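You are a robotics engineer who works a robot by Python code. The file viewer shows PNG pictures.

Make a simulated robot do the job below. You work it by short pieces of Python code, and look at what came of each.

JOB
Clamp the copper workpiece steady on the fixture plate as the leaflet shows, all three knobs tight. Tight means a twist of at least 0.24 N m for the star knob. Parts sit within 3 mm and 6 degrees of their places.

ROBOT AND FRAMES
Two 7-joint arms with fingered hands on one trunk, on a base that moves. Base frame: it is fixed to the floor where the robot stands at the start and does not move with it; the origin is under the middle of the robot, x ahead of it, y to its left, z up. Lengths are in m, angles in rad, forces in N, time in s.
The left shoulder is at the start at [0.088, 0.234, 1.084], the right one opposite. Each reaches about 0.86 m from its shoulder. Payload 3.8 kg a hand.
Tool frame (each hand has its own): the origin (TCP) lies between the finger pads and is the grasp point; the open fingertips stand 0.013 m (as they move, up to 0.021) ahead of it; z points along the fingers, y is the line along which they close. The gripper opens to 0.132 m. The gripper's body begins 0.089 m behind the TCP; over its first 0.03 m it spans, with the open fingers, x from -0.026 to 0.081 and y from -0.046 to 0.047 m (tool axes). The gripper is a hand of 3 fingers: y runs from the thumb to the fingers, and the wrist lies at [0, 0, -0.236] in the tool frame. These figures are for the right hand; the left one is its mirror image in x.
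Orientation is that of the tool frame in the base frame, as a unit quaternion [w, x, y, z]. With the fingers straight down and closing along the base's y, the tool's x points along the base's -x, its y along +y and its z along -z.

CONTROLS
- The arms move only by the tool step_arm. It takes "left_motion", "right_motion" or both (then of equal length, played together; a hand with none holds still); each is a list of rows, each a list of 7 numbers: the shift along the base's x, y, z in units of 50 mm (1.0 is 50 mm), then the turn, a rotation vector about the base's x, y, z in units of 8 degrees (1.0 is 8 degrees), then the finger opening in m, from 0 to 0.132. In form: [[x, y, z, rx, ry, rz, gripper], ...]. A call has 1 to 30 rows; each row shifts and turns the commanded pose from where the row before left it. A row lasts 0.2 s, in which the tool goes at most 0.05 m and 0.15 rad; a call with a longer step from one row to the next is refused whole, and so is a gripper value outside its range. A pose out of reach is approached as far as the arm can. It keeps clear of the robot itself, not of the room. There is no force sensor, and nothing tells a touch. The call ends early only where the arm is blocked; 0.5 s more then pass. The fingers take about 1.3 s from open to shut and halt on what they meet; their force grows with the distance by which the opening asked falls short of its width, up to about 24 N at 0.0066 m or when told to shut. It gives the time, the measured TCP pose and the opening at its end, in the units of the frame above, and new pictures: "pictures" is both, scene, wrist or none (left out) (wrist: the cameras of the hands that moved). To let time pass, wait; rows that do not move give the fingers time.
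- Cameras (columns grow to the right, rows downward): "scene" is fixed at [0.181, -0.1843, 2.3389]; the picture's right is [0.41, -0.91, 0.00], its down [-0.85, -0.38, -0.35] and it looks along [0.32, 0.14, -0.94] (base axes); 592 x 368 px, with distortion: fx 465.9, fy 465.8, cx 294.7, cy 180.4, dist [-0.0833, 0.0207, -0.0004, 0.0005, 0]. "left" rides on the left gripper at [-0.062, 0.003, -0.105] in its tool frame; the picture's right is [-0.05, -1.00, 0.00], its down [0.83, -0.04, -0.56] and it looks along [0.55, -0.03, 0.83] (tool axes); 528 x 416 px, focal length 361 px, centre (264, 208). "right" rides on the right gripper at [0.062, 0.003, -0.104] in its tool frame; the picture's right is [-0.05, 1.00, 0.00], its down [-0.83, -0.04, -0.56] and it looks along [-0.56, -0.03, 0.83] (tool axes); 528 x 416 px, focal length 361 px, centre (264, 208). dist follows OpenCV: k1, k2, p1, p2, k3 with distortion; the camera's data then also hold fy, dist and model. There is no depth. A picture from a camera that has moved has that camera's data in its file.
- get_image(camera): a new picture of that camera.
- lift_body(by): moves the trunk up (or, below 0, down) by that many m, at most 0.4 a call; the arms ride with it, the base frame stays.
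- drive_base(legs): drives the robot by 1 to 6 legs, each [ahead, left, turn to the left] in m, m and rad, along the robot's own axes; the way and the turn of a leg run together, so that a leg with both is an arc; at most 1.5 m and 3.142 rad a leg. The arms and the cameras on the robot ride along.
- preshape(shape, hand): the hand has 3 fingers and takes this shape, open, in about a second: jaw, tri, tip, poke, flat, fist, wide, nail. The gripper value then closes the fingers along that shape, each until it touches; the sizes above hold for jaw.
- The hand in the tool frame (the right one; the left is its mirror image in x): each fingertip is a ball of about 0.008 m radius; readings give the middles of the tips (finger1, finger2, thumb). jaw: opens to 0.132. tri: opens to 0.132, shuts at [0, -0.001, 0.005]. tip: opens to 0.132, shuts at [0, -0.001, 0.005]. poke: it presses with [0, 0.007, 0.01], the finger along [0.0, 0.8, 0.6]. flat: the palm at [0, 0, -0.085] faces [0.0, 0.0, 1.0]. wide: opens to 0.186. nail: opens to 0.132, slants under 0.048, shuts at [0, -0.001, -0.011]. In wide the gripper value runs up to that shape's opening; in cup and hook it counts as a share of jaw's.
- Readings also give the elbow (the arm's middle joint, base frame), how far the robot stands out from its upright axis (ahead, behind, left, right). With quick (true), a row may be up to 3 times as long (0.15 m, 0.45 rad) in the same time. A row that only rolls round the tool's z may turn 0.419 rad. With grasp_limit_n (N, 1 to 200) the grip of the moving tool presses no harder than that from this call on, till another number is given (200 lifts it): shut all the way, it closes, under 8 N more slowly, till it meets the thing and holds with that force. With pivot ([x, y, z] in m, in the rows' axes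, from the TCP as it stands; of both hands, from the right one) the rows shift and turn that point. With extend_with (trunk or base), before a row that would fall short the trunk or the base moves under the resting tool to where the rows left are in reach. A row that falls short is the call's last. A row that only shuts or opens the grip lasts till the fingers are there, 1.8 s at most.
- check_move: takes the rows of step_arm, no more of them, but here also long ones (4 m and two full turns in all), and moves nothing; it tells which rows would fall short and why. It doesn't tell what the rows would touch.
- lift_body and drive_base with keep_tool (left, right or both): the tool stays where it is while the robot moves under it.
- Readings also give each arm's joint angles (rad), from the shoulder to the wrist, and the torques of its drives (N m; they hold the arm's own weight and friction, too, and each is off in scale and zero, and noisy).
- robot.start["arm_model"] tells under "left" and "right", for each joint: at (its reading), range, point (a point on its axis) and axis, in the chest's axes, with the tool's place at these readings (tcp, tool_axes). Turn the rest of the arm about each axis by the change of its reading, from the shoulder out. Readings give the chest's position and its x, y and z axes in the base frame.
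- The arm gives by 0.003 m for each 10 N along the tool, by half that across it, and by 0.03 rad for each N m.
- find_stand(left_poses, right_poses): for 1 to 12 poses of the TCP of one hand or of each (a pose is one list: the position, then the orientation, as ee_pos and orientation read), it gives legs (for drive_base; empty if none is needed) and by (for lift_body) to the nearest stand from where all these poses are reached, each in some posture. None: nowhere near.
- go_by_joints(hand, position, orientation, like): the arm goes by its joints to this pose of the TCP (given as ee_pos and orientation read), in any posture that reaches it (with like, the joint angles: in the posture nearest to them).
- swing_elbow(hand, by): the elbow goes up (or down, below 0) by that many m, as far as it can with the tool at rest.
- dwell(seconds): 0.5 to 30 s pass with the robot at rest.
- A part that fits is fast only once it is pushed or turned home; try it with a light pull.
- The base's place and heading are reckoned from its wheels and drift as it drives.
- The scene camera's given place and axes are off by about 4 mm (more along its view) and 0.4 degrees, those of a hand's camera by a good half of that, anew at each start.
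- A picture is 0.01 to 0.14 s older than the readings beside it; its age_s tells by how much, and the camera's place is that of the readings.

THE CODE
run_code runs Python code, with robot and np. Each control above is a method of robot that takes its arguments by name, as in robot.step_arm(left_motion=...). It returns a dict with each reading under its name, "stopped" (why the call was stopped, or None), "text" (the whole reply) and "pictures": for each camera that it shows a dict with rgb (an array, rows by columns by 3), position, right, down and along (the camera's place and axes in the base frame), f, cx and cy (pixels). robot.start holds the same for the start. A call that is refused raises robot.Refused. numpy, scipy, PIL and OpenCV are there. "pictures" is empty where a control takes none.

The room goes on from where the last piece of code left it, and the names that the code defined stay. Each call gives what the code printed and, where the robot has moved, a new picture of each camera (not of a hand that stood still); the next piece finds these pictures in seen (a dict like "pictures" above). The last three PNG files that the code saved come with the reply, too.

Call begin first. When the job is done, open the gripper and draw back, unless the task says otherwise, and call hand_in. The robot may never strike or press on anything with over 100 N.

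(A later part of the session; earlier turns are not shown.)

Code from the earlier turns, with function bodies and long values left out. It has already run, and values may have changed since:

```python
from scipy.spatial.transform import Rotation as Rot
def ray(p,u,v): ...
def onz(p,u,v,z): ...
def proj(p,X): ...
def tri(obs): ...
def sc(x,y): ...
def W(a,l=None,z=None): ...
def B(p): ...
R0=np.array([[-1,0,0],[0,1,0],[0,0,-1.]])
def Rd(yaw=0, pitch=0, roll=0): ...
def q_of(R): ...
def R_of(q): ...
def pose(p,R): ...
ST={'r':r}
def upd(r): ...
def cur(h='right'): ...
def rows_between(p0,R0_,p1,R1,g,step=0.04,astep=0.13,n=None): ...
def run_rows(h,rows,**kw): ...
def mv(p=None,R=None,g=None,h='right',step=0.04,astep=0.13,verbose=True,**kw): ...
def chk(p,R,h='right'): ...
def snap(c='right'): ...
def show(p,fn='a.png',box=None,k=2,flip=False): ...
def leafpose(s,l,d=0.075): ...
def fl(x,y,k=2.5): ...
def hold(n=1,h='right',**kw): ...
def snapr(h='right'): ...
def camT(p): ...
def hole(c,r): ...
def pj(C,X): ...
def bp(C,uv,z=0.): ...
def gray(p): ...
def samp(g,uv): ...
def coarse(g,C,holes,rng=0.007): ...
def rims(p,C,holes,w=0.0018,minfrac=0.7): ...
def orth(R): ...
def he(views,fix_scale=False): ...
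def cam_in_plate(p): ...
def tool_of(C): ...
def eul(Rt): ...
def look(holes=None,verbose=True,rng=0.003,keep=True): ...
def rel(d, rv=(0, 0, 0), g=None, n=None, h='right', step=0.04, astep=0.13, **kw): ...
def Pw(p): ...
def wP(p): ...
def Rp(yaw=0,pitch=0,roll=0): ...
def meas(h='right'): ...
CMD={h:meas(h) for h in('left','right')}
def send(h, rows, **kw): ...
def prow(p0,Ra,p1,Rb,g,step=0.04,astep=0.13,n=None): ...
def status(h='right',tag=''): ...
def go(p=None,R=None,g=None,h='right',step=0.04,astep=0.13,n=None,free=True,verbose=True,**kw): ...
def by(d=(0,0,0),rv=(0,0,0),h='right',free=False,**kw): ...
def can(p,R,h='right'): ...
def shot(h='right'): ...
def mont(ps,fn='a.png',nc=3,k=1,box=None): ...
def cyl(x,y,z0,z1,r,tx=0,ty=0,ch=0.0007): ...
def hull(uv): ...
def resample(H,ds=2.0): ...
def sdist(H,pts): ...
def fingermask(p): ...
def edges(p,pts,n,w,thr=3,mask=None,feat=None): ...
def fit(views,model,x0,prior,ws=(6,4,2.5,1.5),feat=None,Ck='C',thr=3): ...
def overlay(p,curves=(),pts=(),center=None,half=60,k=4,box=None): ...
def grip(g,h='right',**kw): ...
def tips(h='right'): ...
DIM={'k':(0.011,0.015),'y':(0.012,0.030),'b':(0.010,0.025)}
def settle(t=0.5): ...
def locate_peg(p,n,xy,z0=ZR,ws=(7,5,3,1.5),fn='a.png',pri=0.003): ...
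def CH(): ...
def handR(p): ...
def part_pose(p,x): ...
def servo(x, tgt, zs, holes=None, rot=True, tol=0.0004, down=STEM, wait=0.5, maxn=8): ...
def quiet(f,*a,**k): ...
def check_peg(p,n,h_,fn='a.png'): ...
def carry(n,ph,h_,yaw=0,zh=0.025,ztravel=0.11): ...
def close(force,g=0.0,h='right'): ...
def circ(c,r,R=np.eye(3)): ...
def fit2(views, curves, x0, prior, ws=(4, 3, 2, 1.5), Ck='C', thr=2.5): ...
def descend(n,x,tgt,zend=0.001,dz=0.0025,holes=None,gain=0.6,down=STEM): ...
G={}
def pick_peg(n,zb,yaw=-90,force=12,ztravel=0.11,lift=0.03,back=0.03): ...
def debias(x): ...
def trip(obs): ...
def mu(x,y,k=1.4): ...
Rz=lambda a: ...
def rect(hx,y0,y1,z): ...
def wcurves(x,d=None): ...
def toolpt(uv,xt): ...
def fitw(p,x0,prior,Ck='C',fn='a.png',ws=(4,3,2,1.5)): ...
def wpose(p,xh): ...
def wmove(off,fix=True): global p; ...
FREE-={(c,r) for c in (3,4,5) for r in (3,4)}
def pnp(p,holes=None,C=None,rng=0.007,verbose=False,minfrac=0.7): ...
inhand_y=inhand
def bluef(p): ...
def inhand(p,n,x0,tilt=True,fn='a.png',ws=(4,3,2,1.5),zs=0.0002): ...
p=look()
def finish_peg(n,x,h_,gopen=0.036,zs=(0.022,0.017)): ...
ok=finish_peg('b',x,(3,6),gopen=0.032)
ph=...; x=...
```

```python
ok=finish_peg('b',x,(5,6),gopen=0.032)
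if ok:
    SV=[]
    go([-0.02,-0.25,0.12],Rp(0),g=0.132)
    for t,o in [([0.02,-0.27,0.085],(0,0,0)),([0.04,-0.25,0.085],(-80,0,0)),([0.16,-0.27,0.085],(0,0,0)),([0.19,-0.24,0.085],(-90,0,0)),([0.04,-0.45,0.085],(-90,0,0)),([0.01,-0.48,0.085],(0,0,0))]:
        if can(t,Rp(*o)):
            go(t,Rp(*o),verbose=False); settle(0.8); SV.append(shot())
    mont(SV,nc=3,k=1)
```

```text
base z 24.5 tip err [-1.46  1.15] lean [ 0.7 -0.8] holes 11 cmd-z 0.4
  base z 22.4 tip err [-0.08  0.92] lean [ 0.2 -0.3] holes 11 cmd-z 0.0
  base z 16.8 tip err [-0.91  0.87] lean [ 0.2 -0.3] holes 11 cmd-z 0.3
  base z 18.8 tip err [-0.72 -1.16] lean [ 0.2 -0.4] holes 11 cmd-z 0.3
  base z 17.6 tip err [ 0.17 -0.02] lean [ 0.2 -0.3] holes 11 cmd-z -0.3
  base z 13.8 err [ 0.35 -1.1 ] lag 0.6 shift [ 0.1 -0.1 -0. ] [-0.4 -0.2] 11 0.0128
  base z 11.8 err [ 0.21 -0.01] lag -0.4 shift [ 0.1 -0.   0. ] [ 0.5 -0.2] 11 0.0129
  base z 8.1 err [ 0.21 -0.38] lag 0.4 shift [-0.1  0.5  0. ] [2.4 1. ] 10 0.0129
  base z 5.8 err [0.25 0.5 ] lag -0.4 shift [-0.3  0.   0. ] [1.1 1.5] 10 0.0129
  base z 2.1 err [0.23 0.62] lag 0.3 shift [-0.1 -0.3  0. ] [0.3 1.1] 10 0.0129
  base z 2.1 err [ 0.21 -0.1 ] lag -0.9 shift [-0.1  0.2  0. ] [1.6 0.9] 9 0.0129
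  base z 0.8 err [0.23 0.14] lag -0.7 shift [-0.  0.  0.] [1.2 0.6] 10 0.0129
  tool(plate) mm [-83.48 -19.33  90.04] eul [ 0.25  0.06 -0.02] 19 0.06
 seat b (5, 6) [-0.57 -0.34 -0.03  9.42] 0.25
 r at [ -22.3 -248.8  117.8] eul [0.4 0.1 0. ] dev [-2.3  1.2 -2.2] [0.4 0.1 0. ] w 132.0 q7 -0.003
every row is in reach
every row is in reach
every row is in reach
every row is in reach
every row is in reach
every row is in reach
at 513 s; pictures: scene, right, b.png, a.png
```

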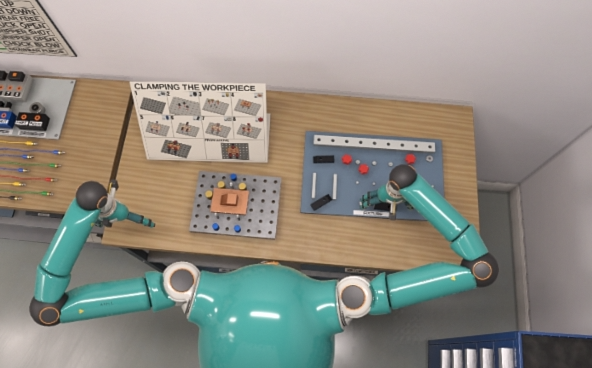

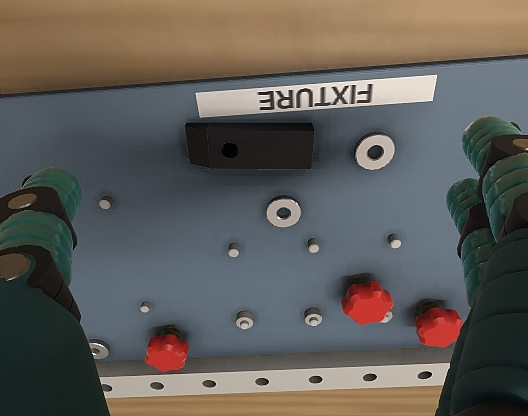

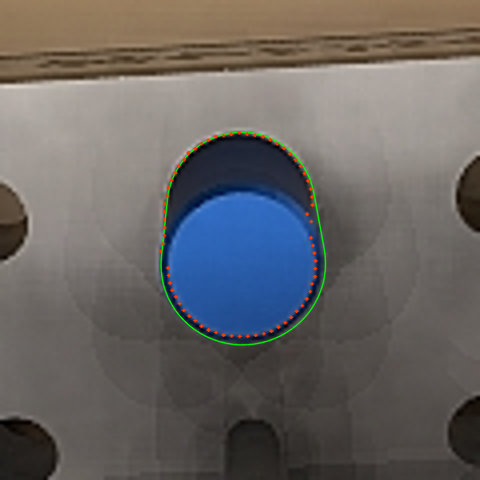

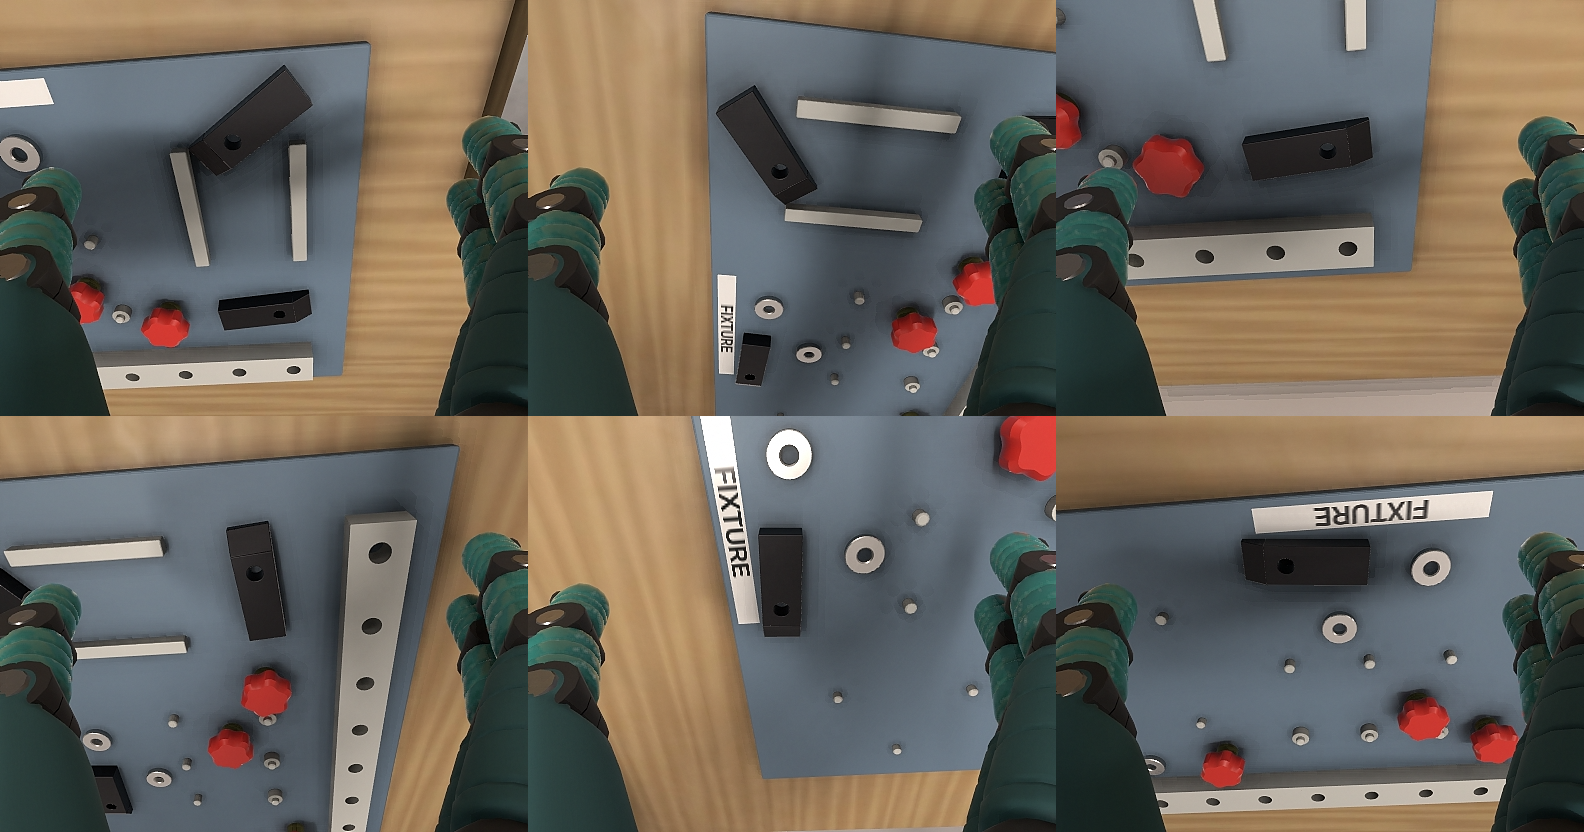

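```python
def gam(p,g=0.55):
    q=dict(p); q['rgb']=(255*(p['rgb']/255.)**g).astype(np.uint8); return q
SO=dict(A=[(0,(232,143)),(1,(251,172))],B=[(2,(271,150)),(3,(254,157))],C=[(4,(252,193)),(5,(229,150))])
SHeel=dict(A=(0,(298,86)),B=(2,(192,162)),C=(5,(312,148)))
def strap(x,d):
    # x: x,y,z(bottom),yaw ; d: nose,heel,halfwidth,height,bevel start,nose height
    n,hl,w,h,bs,nh=d[:6]
    P_=np.array([[a,s*w,z] for s in(-1,1) for a,z in[(-hl,0),(-hl,h),(bs,h),(n,nh),(n,0)]])
    R=Rot.from_euler('xyz',[x[4],x[5],x[3]]).as_matrix() if len(x)>4 else Rot.from_euler('z',x[3]).as_matrix()
    return P_@R.T+x[:3],R
def scurves(x,d):
    P_,R=strap(x,d); return [(P_,None),(circ(np.array(x[:3])+R[:,2]*d[3],d[6],R),None)]
SD=np.array([0.023,0.047,0.012,0.012,0.010,0.005,0.005]); SX={}; ims=[]
for n in 'ABC':
    X,e=trip([(SV[i],uv) for i,uv in SO[n]]); hl=bp(SV[SHeel[n][0]]['C'],SHeel[n][1],X[2]); d=X-hl
    print(n,X*1000,e*1000,np.linalg.norm(d)*1000,np.degrees(np.arctan2(d[1],d[0])))
    x0=np.r_[X[:2],-0.009,np.arctan2(d[1],d[0]),SD]
    V=[gam(SV[i]) for i,_ in SO[n]]
    for v in V: v['fm']=fingermask(SV[0])*False
    x,E,m=fit2(V,lambda x:scurves(x[:4],x[4:]),x0,[0.002,0.002,0.002,0.05]+[0.002]*6+[0.0005],ws=(6,4,3,2,1.5))
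    print('  ',np.round(x[:3]*1000,1),round(np.degrees(x[3]),1),np.round(x[4:]*1000,1),round(m,2)); SX[n]=x
    for v,e in zip(V,E):
        cs=[hull(pj(v['C'],X)) for X,_ in scurves(x[:4],x[4:])]; ims.append(overlay(v,cs,[],cs[0].mean(0),half=80,k=3))
mont(ims,nc=3)
```

```text
A [  36.7868 -288.5515    5.631 ] [0.0493 0.0493] 47.313595091168814 -51.497664427631435
   [  36.8 -288.5   -8.9] -53.2 [25.2 47.  11.7 13.3 10.4  6.4  4.8] 0.12
B [ 183.5326 -267.4223    2.8072] [0.5431 0.5431] 45.93598183470553 95.80052450368775
   [ 184.  -267.3   -9.4] 96.3 [24.6 47.2 12.2 10.4 12.1  4.   4.9] 0.14
C [  31.4866 -501.9371    2.8715] [0.4718 0.4718] 46.73252592361897 -92.23506082229417
   [  31.8 -501.9   -8.9] -93.3 [25.5 47.  11.9 11.5 10.7  4.2  4.7] 0.14
at 513 s; pictures: a.png
```

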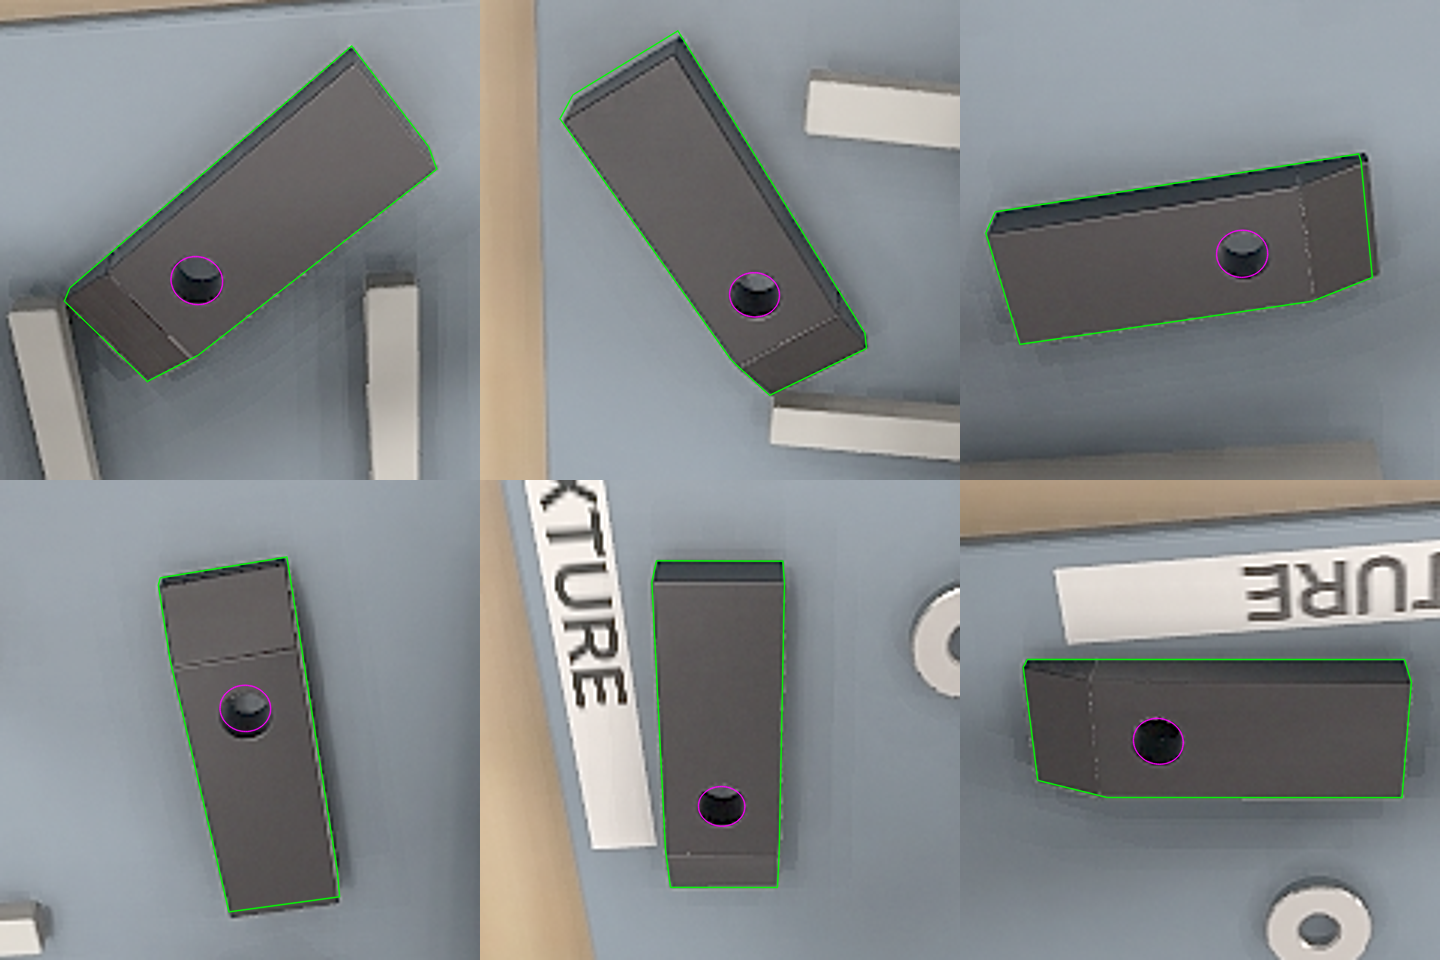

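```python
for nm,a,b in [('left rail end',(290,145),(270,101)),('left rail end',(305,144),(270,100)),('right rail end',(171,154),(257,222)),('right rail end',(186,152),(258,209))]:
    print(nm,bp(SV[0]['C'],a,0.0)*1000)
X,e=trip([(SV[0],(297,145)),(SV[1],(269,108))]);print(X*1000,e)
X,e=trip([(SV[0],(178,153)),(SV[1],(257,216))]);print(X*1000,e)
go([0.0,-0.25,0.11],Rp(0),g=0.030,verbose=False); go([0.0,-0.105,0.09],Rp(-90),verbose=False)
go([0.0,-0.105,0.022],step=0.02); settle(1)
def tipz(p): 
    T=np.array(ST['r']['right_fingertips']); return np.round((p['T'][0]+T@p['T'][1].T)[:,2]*1000,1)
p=look()
for i in range(10):
    by([0,0,-0.0012],verbose=False); settle(); p=look(verbose=False,keep=False)
    print('z %.2f cmd %.2f'%(p['T'][0][2]*1000,CMD['right'][0][2]*1000),len(p['o']),tips(),ST['r']['right_joint torques'][:4])
    if CMD['right'][0][2]<0.0115 or p['T'][0][2]-CMD['right'][0][2]>0.0025: break
by([0,0,0.01])
```

```text
left rail end [  42.2581 -255.6784    0.    ]
left rail end [  42.1128 -246.9853    0.    ]
right rail end [  44.1026 -325.6217    0.    ]
right rail end [  43.3186 -316.6126    0.    ]
[  42.5425 -251.7148    0.1073] [0.0001 0.0001]
[  43.5234 -321.4242    1.5292] [0.0006 0.0006]
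 r at [  -0.8 -104.2   21.8] eul [ -0.1  -0.2 -90.1] dev [-0.8  0.8 -0.2] [-0.2  0.1 -0.1] w 29.4 q7 1.63
  tool(plate) mm [  -0.31 -105.45   23.02] eul [ -0.21  -0.23 -90.06] 6 0.03
z 21.70 cmd 20.76 6 [[11.9, 23.3, 5.5], [-11.9, 22.8, 5.8], [0.0, -23.9, 4.4]] [13.54, 5.3, 6.41, -1.7]
z 20.71 cmd 19.56 6 [[11.9, 23.3, 5.5], [-11.9, 22.8, 5.8], [0.0, -23.9, 4.4]] [13.17, 5.97, 6.31, -1.67]
z 19.66 cmd 18.36 5 [[11.9, 23.3, 5.5], [-11.9, 22.8, 5.8], [0.0, -23.9, 4.4]] [13.91, 5.16, 6.4, -1.79]
z 17.62 cmd 17.16 5 [[11.9, 23.3, 5.5], [-11.9, 22.8, 5.8], [0.0, -23.9, 4.4]] [13.94, 5.82, 6.34, -1.87]
z 16.69 cmd 15.96 6 [[11.9, 23.3, 5.5], [-11.9, 22.8, 5.8], [0.0, -23.9, 4.4]] [13.6, 6.04, 6.42, -1.7]
z 15.32 cmd 14.76 6 [[11.9, 23.3, 5.5], [-11.9, 22.8, 5.8], [0.0, -23.9, 4.4]] [13.65, 5.46, 6.37, -1.66]
z 14.29 cmd 13.56 5 [[11.9, 23.3, 5.5], [-11.9, 22.8, 5.8], [0.0, -23.9, 4.4]] [13.61, 5.83, 6.35, -1.67]
z 13.65 cmd 12.36 5 [[11.9, 23.3, 5.5], [-12.6, 23.3, 4.8], [0.0, -23.9, 4.4]] [12.92, 4.39, 5.7, -1.28]
z 13.32 cmd 11.16 6 [[11.9, 23.3, 5.5], [-12.6, 23.3, 4.8], [0.0, -23.9, 4.4]] [12.02, 4.8, 5.14, -1.31]
 r at [  -0.4 -105.    20.6] eul [ -0.2  -0.1 -90.1] dev [-0.3 -0.2 -0.6] [-0.1  0.1 -0.1] w 31.1 q7 1.627
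at 530 s; pictures: scene, right
```

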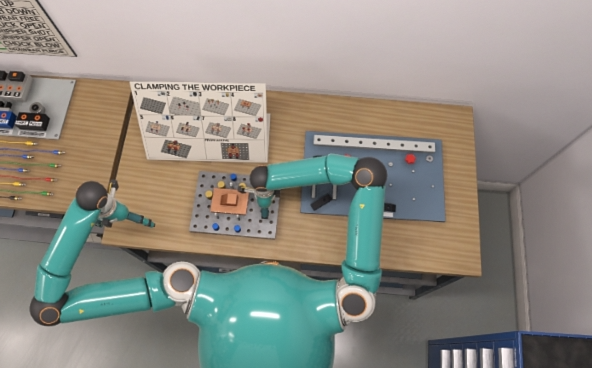

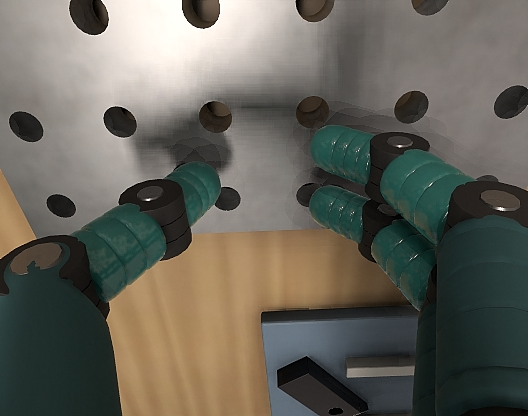

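```python
for nm,obs in [('w1',[(4,(260,39)),(5,(374,151))]),('w2',[(4,(336,139)),(5,(283,213))])]:
    X,e=trip([(SV[i],uv) for i,uv in obs]); print(nm,X*1000,e*1000)
ZT=-0.009; SD=np.array([0.025,0.047,0.0119,0.012,0.011,0.0045,0.0048])
def locate_strap(p,x0,fn='a.png',ws=(6,4,3,2,1.5)):
    q=gam(p); q['fm']=fingermask(p)
    cv_=lambda x:scurves(x,SD)
    x,E,m=fit2([q],cv_,[x0[0],x0[1],ZT,x0[3]],[0.002,0.002,0.0001,0.03],ws=ws)
    cs=[hull(pj(p['C'],X)) for X,_ in cv_(x)]; p['ov']=overlay(q,cs,E[0],cs[0].mean(0),half=130,k=3)
    if fn: show(p['ov'],fn,k=1)
    print('  strap',np.round(x[:3]*1000,1),round(np.degrees(x[3]),1),round(m,2)); return x
def strap_target(x,back,z):
    return np.r_[x[:2]-back*np.array([np.cos(x[3]),np.sin(x[3])]),z]
by([0,0,0.08],step=0.02)
xs=SX['C'][:4].copy(); back=0.020; yaw=np.degrees(xs[3])
go(strap_target(xs,back,0.10),Rp(yaw),g=0.033); go(strap_target(xs,back,0.028),step=0.02); settle()
p=shot(); xs=locate_strap(p,xs); print(tips())
```

```text
w1 [  41.1545 -417.4075   -5.5419] [0.0801 0.0801]
w2 [  81.9014 -472.5358   -4.4622] [0.2803 0.2803]
 r at [   0.8 -105.1  102.6] eul [ -0.3  -0.  -90.3] dev [ 1.  -0.3  1.4] [ 0.   0.2 -0.2] w 30.1 q7 1.546
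 r at [  32.7 -484.4  102.7] eul [  0.2   0.5 -93.2] dev [-0.3 -2.4  2.7] [ 0.4 -0.3  0.1] w 33.3 q7 0.833
 r at [  32.  -485.1   28.2] eul [  0.1   0.2 -93.4] dev [-1.  -3.1  0.2] [ 0.1 -0.1 -0.1] w 33.3 q7 0.852
  strap [  31.1 -498.3   -0.2] -89.1 0.13
[[11.8, 23.7, 5.2], [-11.5, 23.8, 5.0], [-0.8, -26.0, 4.1]]
at 535 s; pictures: scene, right, a.png
```

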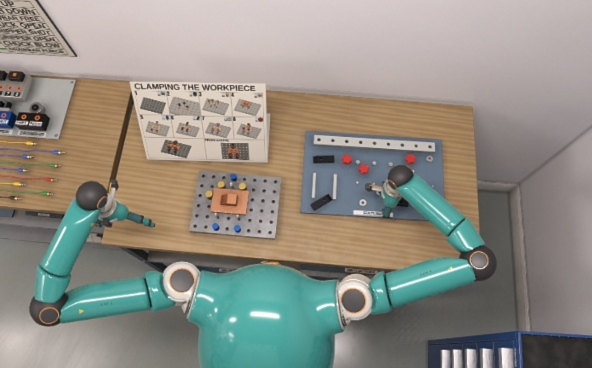

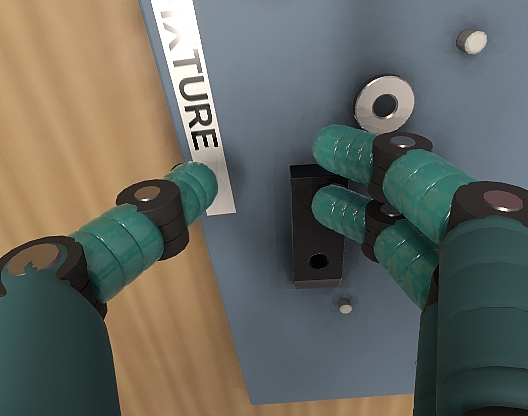

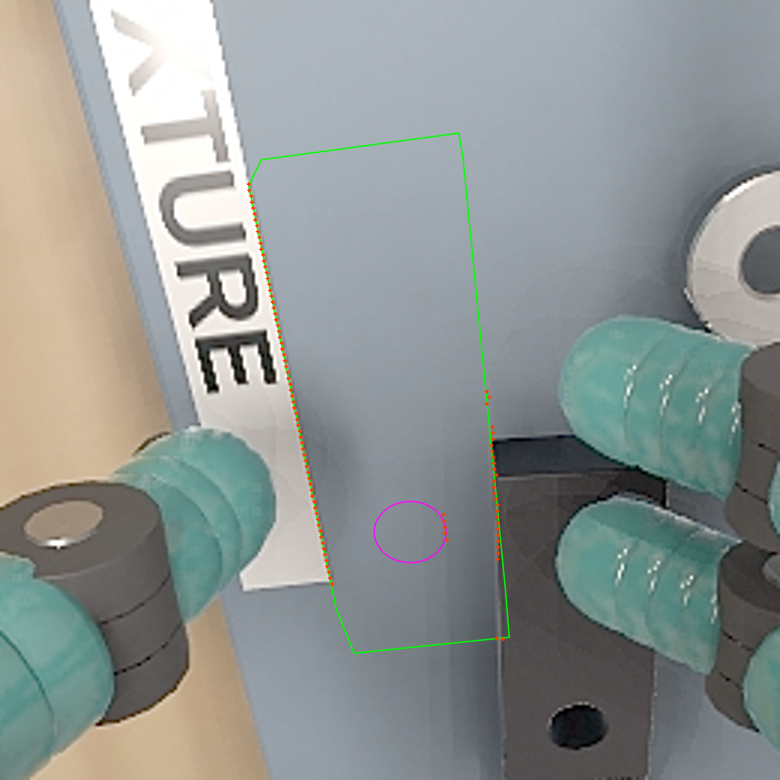

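```python
print('now washer',bp(p['C'],(384,103),-0.005)*1000,'label end',bp(p['C'],(235,212),ZT)*1000,bp(p['C'],(206,215),ZT)*1000,'hole',bp(p['C'],(318,261),0.003)*1000,'pin',bp(p['C'],(473,43),0)*1000,bp(p['C'],(345,307),0)*1000)
q=SV[4]
print('survey label end',bp(q['C'],(231,206),ZT)*1000,'hole',bp(q['C'],(252,193),0.003)*1000,'pins',bp(q['C'],(394,103),0)*1000,bp(q['C'],(382,191),0)*1000,bp(q['C'],(310,282),0)*1000)
print(ST['r']['text'])
by([0,0,0.06],step=0.02,g=0.132); settle(1); p2=shot()
mont([SV[4],p2],nc=2,k=1.5)
show(robot.get_image(camera='scene')['pictures']['scene'],'b.png',box=(290,120,460,230),k=7)
```

```text
now washer [  82.1004 -471.5852   -5.    ] label end [  15.5775 -518.5893   -9.    ] [   1.3323 -518.7286   -9.    ] hole [  53.2772 -543.7614    3.    ] pin [ 109.6624 -452.1485    0.    ] [  67.3982 -582.0266    0.    ]
survey label end [  15.7603 -517.9823   -9.    ] hole [  31.2137 -501.4282    3.    ] pins [ 110.5337 -451.5373    0.    ] [ 111.1155 -506.2608    0.    ] [  68.0898 -582.1064    0.    ]
clock: 535.5
left_ee_pos: [0.3011, 0.4027, 1.0699]
left_orientation: [0.0, -0.175, 0.985, 0.0]
left_gripper_width: 0.132
left_shape: jaw
left_fingertips: [[-0.0117, 0.0741, 0.0044], [0.012, 0.0737, 0.0054], [-0.0001, -0.075, 0.0036]]
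left_joint angles: [1.951, 2.379, -0.925, 2.201, -0.902, 1.906, -1.11]
left_joint torques: [-0.28, 0.46, 4.78, -3.18, 0.01, 0.04, 0.09]
left_elbow: [0.025, 0.4068, 1.1896]
right_ee_pos: [0.7143, -0.2637, 0.9074]
right_orientation: [0.0, 0.604, 0.797, 0.003]
right_gripper_width: 0.0333
right_shape: jaw
right_fingertips: [[0.0118, 0.0237, 0.0052], [-0.0115, 0.0238, 0.005], [-0.0008, -0.026, 0.0041]]
right_joint angles: [2.361, 1.806, -1.85, 2.159, 1.817, -1.415, 0.852]
right_joint torques: [8.12, -1.85, 6.98, -0.95, 0.08, -0.07, -0.08]
right_elbow: [0.5616, -0.5175, 1.1804]
trunk travel left (down, up): [-0.376, 0.106]
robot x, y, heading: [0.2065, -0.0826, 0.348]
stands out: [0.473, 0.28, 0.602, 0.606]
chest position: [0.2501, -0.0694, 1.0747]
chest axes: [[0.839, 0.3082, -0.4484], [-0.3448, 0.9387, 0.0], [0.4209, 0.1546, 0.8938]]
 r at [  34.  -482.9   88.6] eul [  0.3   0.2 -93.4] dev [ 1.2 -0.3  0.6] [ 0.1 -0.2 -0.1] w 130.1 q7 0.838
at 537 s; pictures: scene, right, a.png, b.png
```

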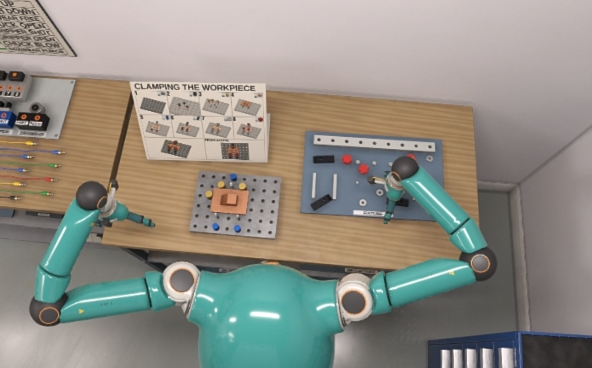

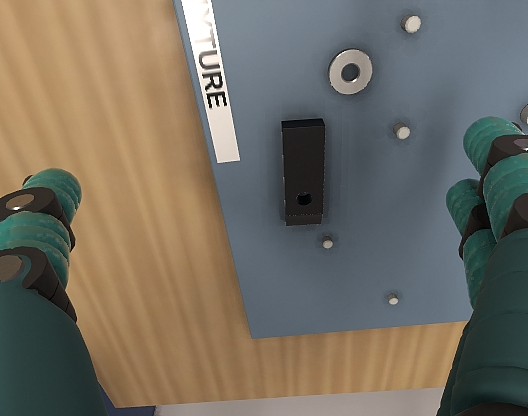

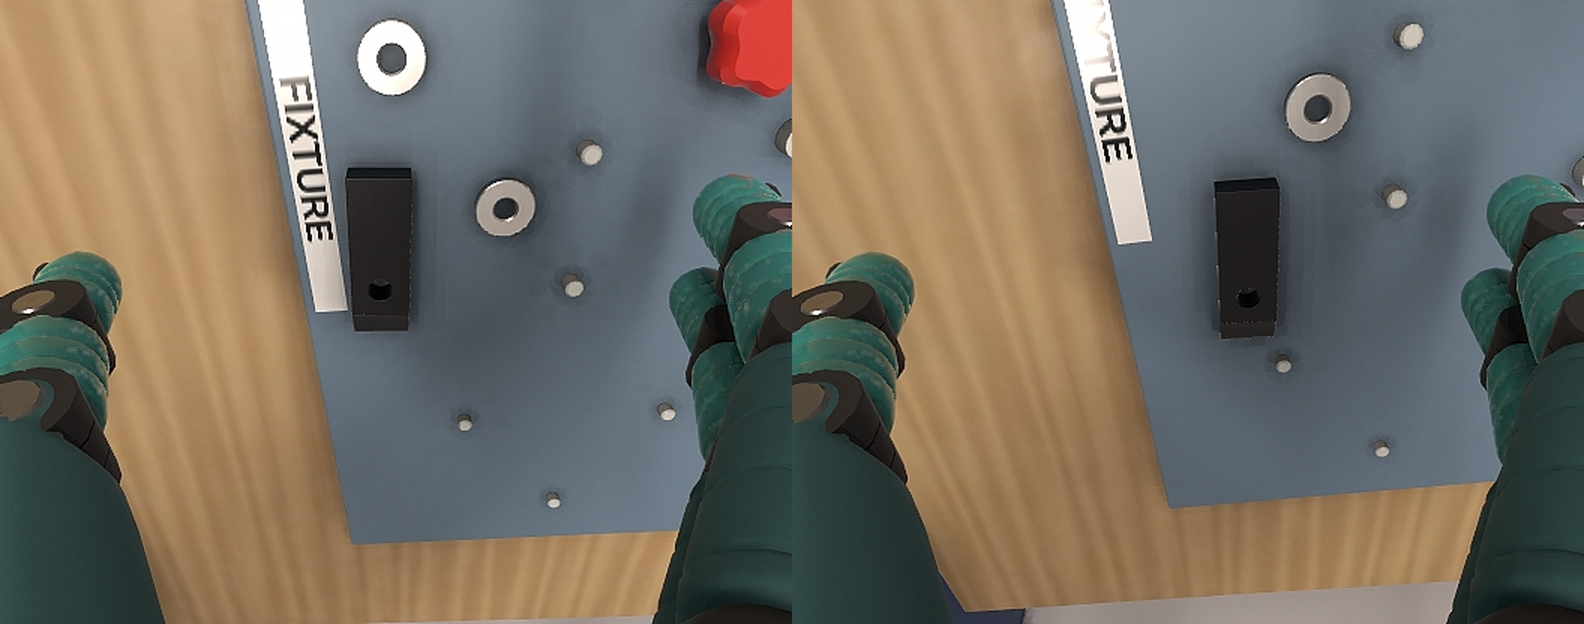

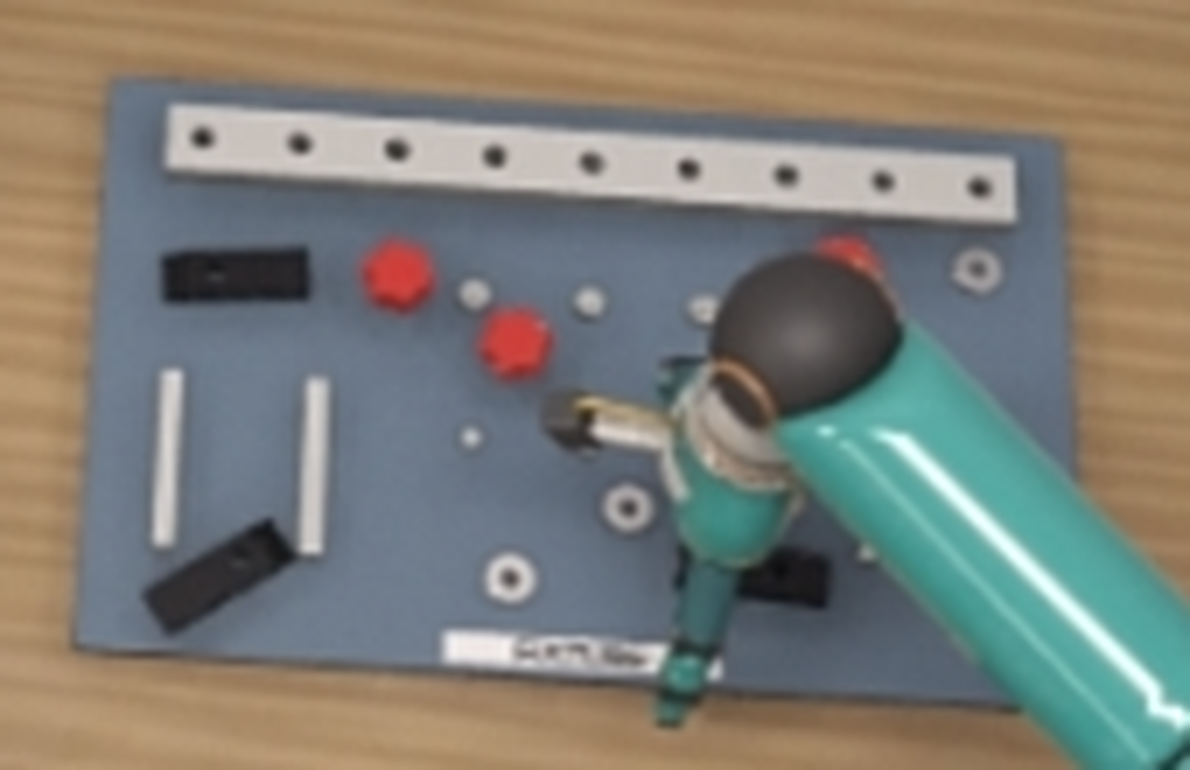

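```python
xs=locate_strap(p2,[0.0533,-0.5438,ZT,np.radians(-93.3)],fn='b.png')
yaw=np.degrees(xs[3])
go(strap_target(xs,back,0.08),Rp(yaw),g=0.034); settle(1); go(strap_target(xs,back,0.028),step=0.02); settle()
p=shot(); xs=locate_strap(p,xs); print(tips())
```

```text
strap [  53.8 -543.8   -9. ] -92.5 0.23
 r at [  54.3 -525.4   80.4] eul [ -0.2  -0.1 -92.6] dev [-0.4 -1.5  0.4] [-0.1  0.2 -0.1] w 97.2 q7 0.672
 r at [  53.8 -524.7   27.6] eul [ -0.1  -0.2 -92.6] dev [-0.9 -0.9 -0.4] [-0.2  0.1 -0.1] w 33.8 q7 0.688
  strap [  52.7 -543.4   -8.4] -92.3 0.26
[[11.9, 25.4, 5.5], [-12.1, 25.4, 5.2], [0.3, -26.1, 4.0]]
at 541 s; pictures: scene, right, b.png, a.png
```

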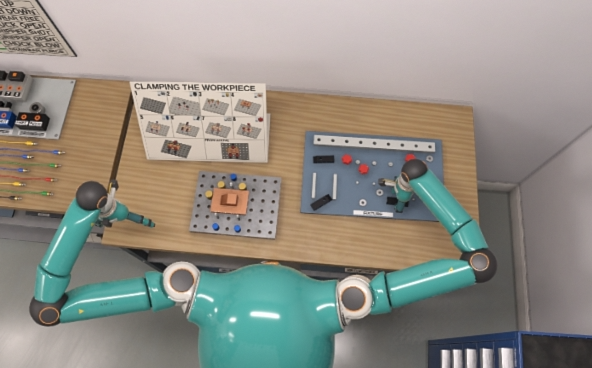

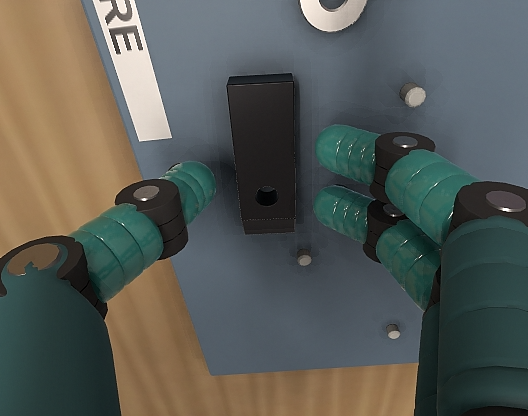

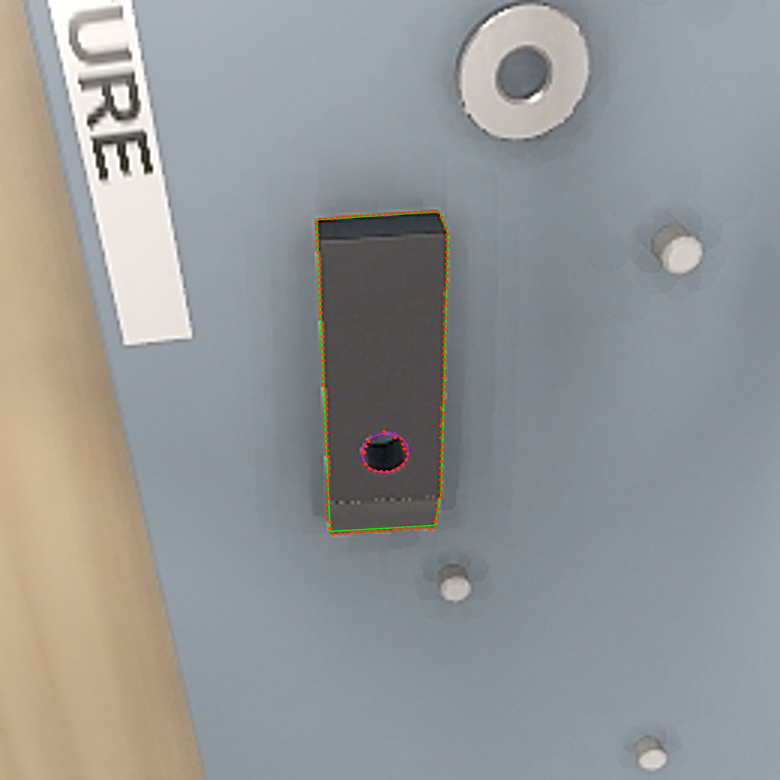

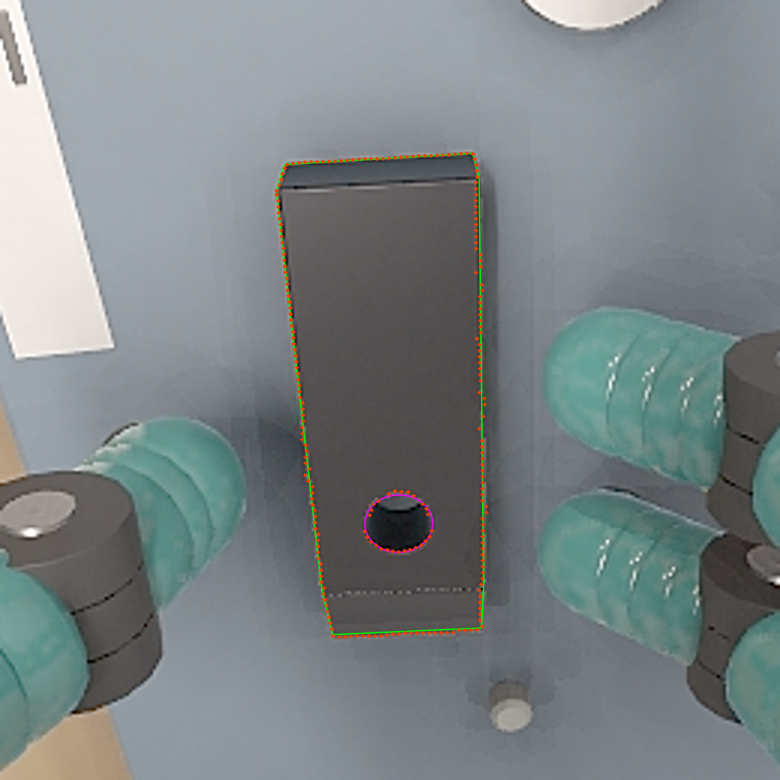

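```python
def tq(): return np.array(ST['r']['right_joint torques'])
def touch(zmin,dz=0.0012,thr=0.35,verbose=True):
    t0=tq(); n=1
    while CMD['right'][0][2]>zmin:
        by([0,0,-dz],verbose=False); settle(); t=tq(); d=t-t0
        if verbose: print('   cmd z %.1f meas %.1f'%(CMD['right'][0][2]*1000,meas()[0][2]*1000),np.round(d[:4],2))
        if d[2]<-thr: return True
        t0=(t0*n+t)/(n+1); n+=1
    return False
def grasp_strap(xs,back,flip=False,force=14):
    yaw=np.degrees(xs[3])+(180 if flip else 0); yaw=(yaw+180)%360-180
    go(strap_target(xs,back,0.013),Rp(yaw,0,1.5),step=0.008,free=False); settle()
    p=shot(); xs=locate_strap(p,xs,fn=None,ws=(4,3,2,1.5))
    d=strap_target(xs,back,0.0085)-p['T'][0]; by(d*[0.7,0.7,1]); settle()
    hit=touch(0.0025); print('touch',hit)
    by([0,0,0.0013],verbose=False); settle()
    p0=shot(); xs=locate_strap(p0,xs,fn=None,ws=(4,3,2,1.5))
    close(force); p1=shot()
    by([0,0,0.01],step=0.004,verbose=False); settle(); p2=shot()
    mont([p0,p1,p2],'c.png',nc=3,k=1.6,box=(120,40,420,340))
    Rh=handR(p0); t=Rh.T@(xs[:3]-p0['T'][0]); e=Rot.from_matrix(Rh.T@Rot.from_euler('z',xs[3]).as_matrix()).as_euler('xyz')
    return np.r_[t,e[2],e[0],e[1]]
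def strap_inhand(p,x0,fn='a.png',ws=(5,3,2,1.5),prior=(0.002,0.002,0.0004,0.04,0.03,0.015)):
    q=gam(p); q['fm']=fingermask(p); q['H']=CH()
    cv_=lambda x:scurves(x,SD)
    x,E,m=fit2([q],cv_,x0,prior,ws=ws,Ck='H')
    cs=[hull(pj(q['H'],X)) for X,_ in cv_(x)]; p['ov']=overlay(q,cs,E[0],cs[0].mean(0),half=130,k=3)
    if fn: show(p['ov'],fn,k=1)
    print('  strap in hand',np.round(x[:3]*1000,1),'yaw,roll,pitch',np.round(np.degrees(x[3:]),1),round(m,2)); return x
xh0=grasp_strap(xs,back); print(xh0)
xh=strap_inhand(shot(),xh0)
```

```text
r at [  53.2 -523.4   11.1] eul [  1.4  -0.1 -92.6] dev [-0.3  0.  -1.9] [-0.1  0.1 -0.3] w 33.8 q7 0.703
  strap [  52.5 -543.1   -8. ] -92.2 0.2
 r at [  53.2 -523.7    9.8] eul [  1.4  -0.1 -92.6] dev [-0.3 -0.6 -0.1] [-0.1  0.1 -0.3] w 33.8 q7 0.709
   cmd z 8.7 meas 8.3 [ 0.3  -0.06 -0.02 -0.04]
   cmd z 7.5 meas 6.8 [ 0.07  0.47  0.06 -0.03]
   cmd z 6.3 meas 6.4 [-0.77 -0.59 -0.81 -0.01]
touch True
  strap [  53.6 -543.7   -9. ] -92.2 0.28
  closed w 0.0194 [[12.2, 18.0, 4.4], [-11.7, 18.0, 4.9], [0.2, -17.1, 3.7]]
[ 0.0207 -0.0013 -0.0164  0.0061 -0.028   0.0012]
  strap in hand [ 21.1   0.5 -16.3] yaw,roll,pitch [ 0.5 -1.3 -1.4] 0.2
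at 551 s; pictures: scene, right, c.png, a.png
```

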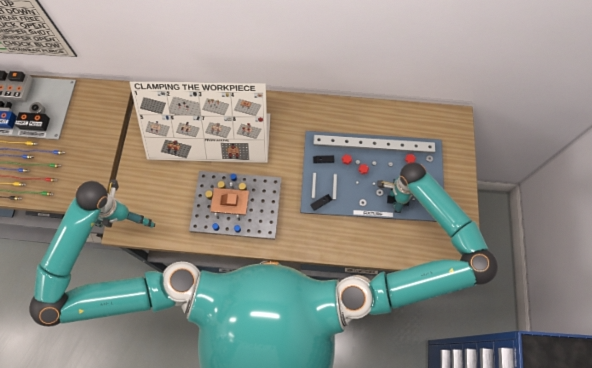

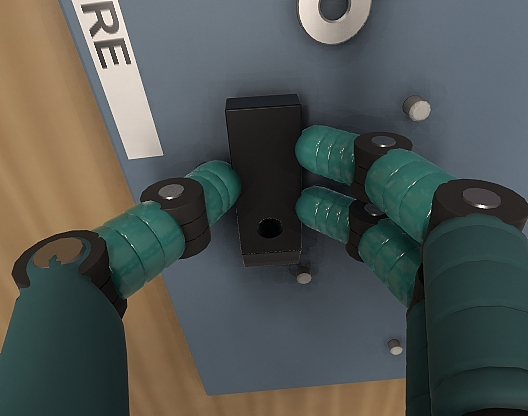

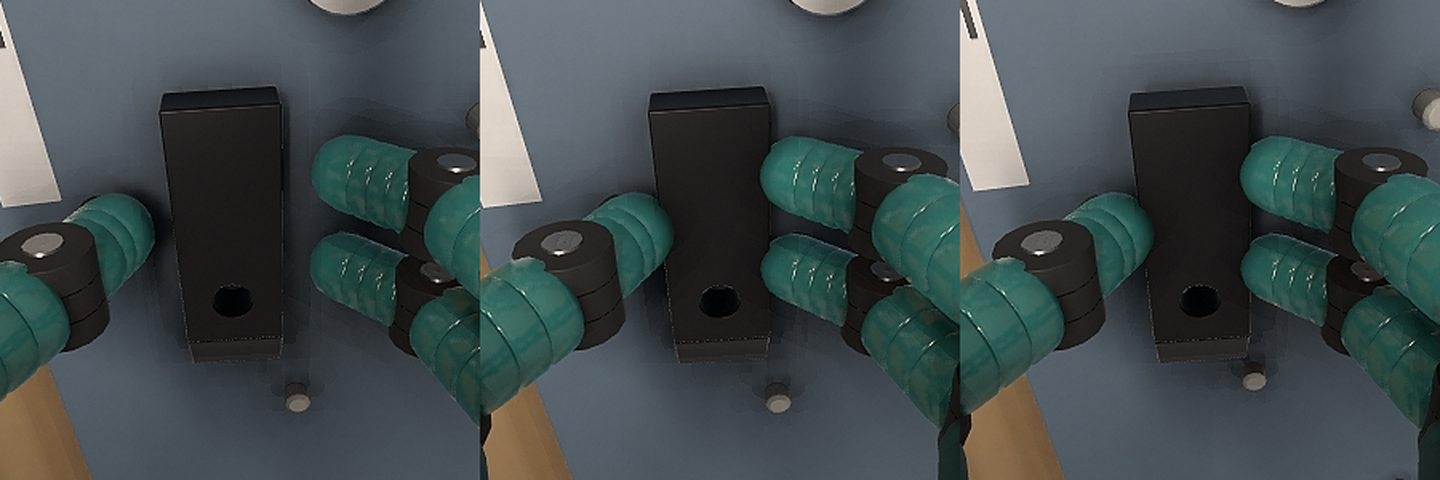

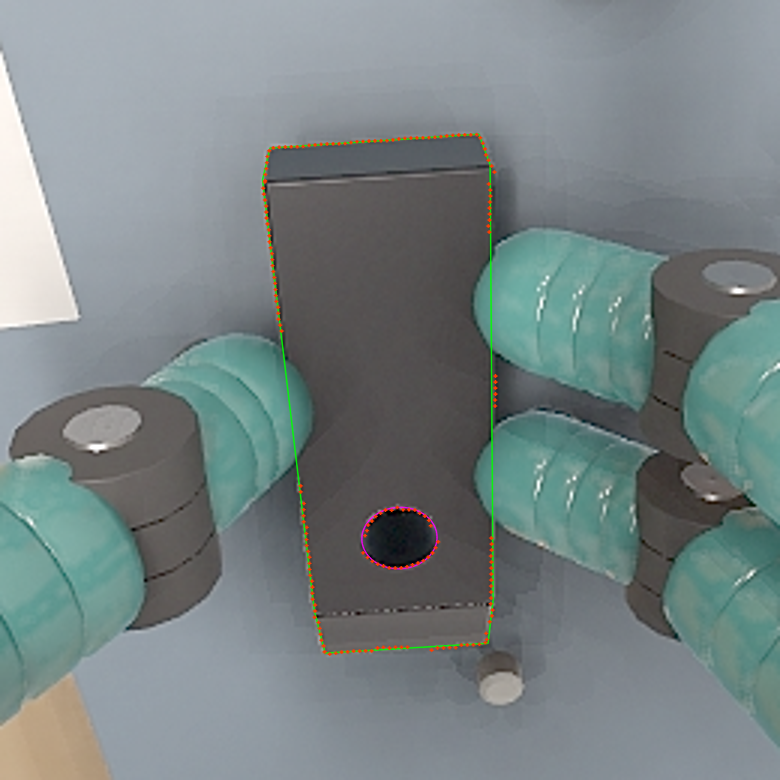

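```python
settle(2); xh=strap_inhand(shot(),xh,fn=None)
by([0,0,0.015],step=0.008); settle(2); xh=strap_inhand(shot(),xh); print(tips(),ST['r']['right_gripper_width'])
```

```text
strap in hand [ 21.2   0.5 -16. ] yaw,roll,pitch [ 0.4 -0.2 -2. ] 0.18
 r at [  54.8 -524.1   32.1] eul [  1.6   0.2 -92.5] dev [ 1.3 -1.  -0.5] [ 0.2 -0.1 -0.2] w 19.7 q7 0.698
  strap in hand [ 20.8  -0.  -15.4] yaw,roll,pitch [ 0.2 -0.9 -0.9] 0.23
[[12.2, 18.0, 4.4], [-12.8, 18.1, 3.7], [-0.4, -18.4, 4.1]] 0.0194
at 556 s; pictures: scene, right, a.png
```

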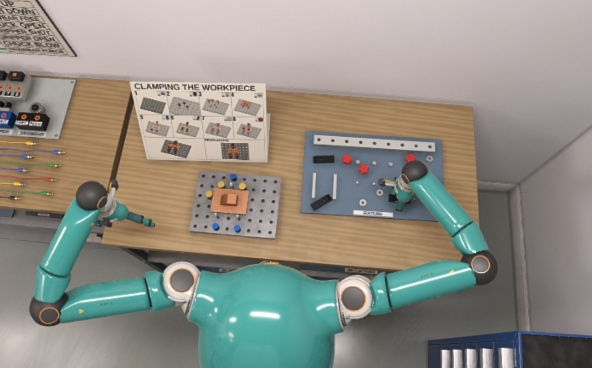

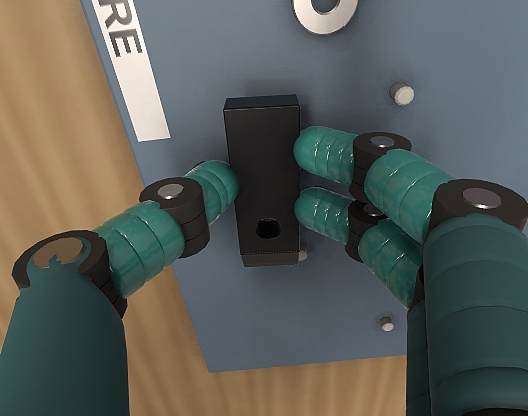

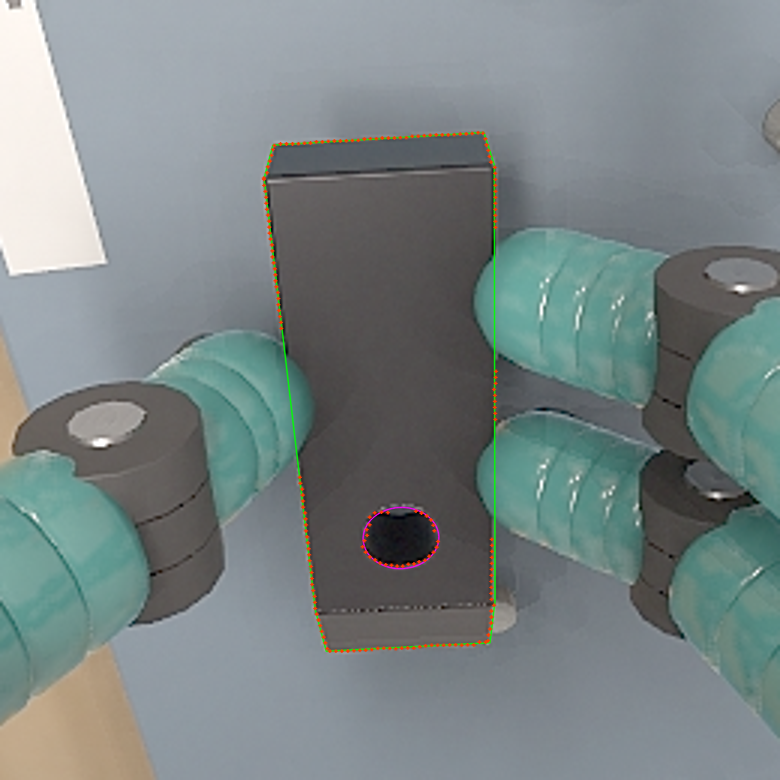

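```python
def spose(p,xh):
    Rh=handR(p); return p['T'][0]+Rh@xh[:3], Rh@Rot.from_euler('xyz',[xh[4],xh[5],xh[3]]).as_matrix()
def sreport(p,xh,st,syaw):
    t,R=spose(p,xh); e=Rot.from_matrix(R@Rz(syaw).T).as_rotvec()
    print('  hole-stud',np.round((t-hole(*st))*1000,2),'rot',np.round(np.degrees(e),1),'holes',len(p['o']),'lag %.1f'%((CMD['right'][0][2]-p['T'][0][2])*1000),'tq',tq()[2:4]); return t,e
def smove(xh,st,syaw,z,fix=True,gain=1):
    global p
    t,e=quiet(sreport,p,xh,st,syaw); rv=-e*(1 if fix else 0); tp=p['T'][0]
    t2=tp+Rot.from_rotvec(rv).as_matrix()@(t-tp); d=hole(*st)+[0,0,z]-t2; d[:2]*=gain
    by(d,np.degrees(rv),step=0.006,verbose=False); settle(); p=look(verbose=False); return sreport(p,xh,st,syaw)
def carry_strap(xh,st,syaw,hyaw):
    global p
    c=CMD['right'][0]; go([c[0],c[1],0.10],step=0.015,verbose=False)
    Rh=Rp(hyaw,0,1.0); t=hole(*st)+[0,0,0.085]-Rh@R0@xh[:3]
    go(t,Rh,step=0.025,astep=0.08,verbose=False); go(t-[0,0,0.022],step=0.01); settle()
    p=look(); xh=strap_inhand(p,xh,prior=(0.002,0.002,0.0001,0.04,0.02,0.006)); sreport(p,xh,st,syaw); return xh
xh[2]=-0.0153; xh[5]=0; xh[4]=np.radians(-1.2)
xh=carry_strap(xh,(3,5),0,0)
smove(xh,(3,5),0,0.056); smove(xh,(3,5),0,0.052,False)
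```

```text
r at [-73.5  50.5  79.8] eul [ 1.1  0.2 -0.2] dev [-0.3 -1.7  1.5] [ 0.1  0.2 -0.2] w 19.4 q7 0.239
  tool(plate) mm [-72.68  50.33  79.23] eul [ 1.12  0.16 -0.22] 11 0.06
  strap in hand [ 20.8   0.1 -15.6] yaw,roll,pitch [ 0.2 -0.4 -0.3] 0.18
  hole-stud [ 0.52 -1.85 63.55] rot [ 0.7 -0.2 -0. ] holes 11 lag -0.6 tq [ 7.59 -1.77]
  hole-stud [ 0.61  0.9  55.41] rot [ 0.2 -0.2 -0. ] holes 11 lag 0.0 tq [ 7.64 -1.85]
  hole-stud [-0.2  -0.29 50.84] rot [ 0.2 -0.2 -0. ] holes 10 lag 1.2 tq [ 7.85 -1.63]
at 566 s; pictures: scene, right, a.png
```

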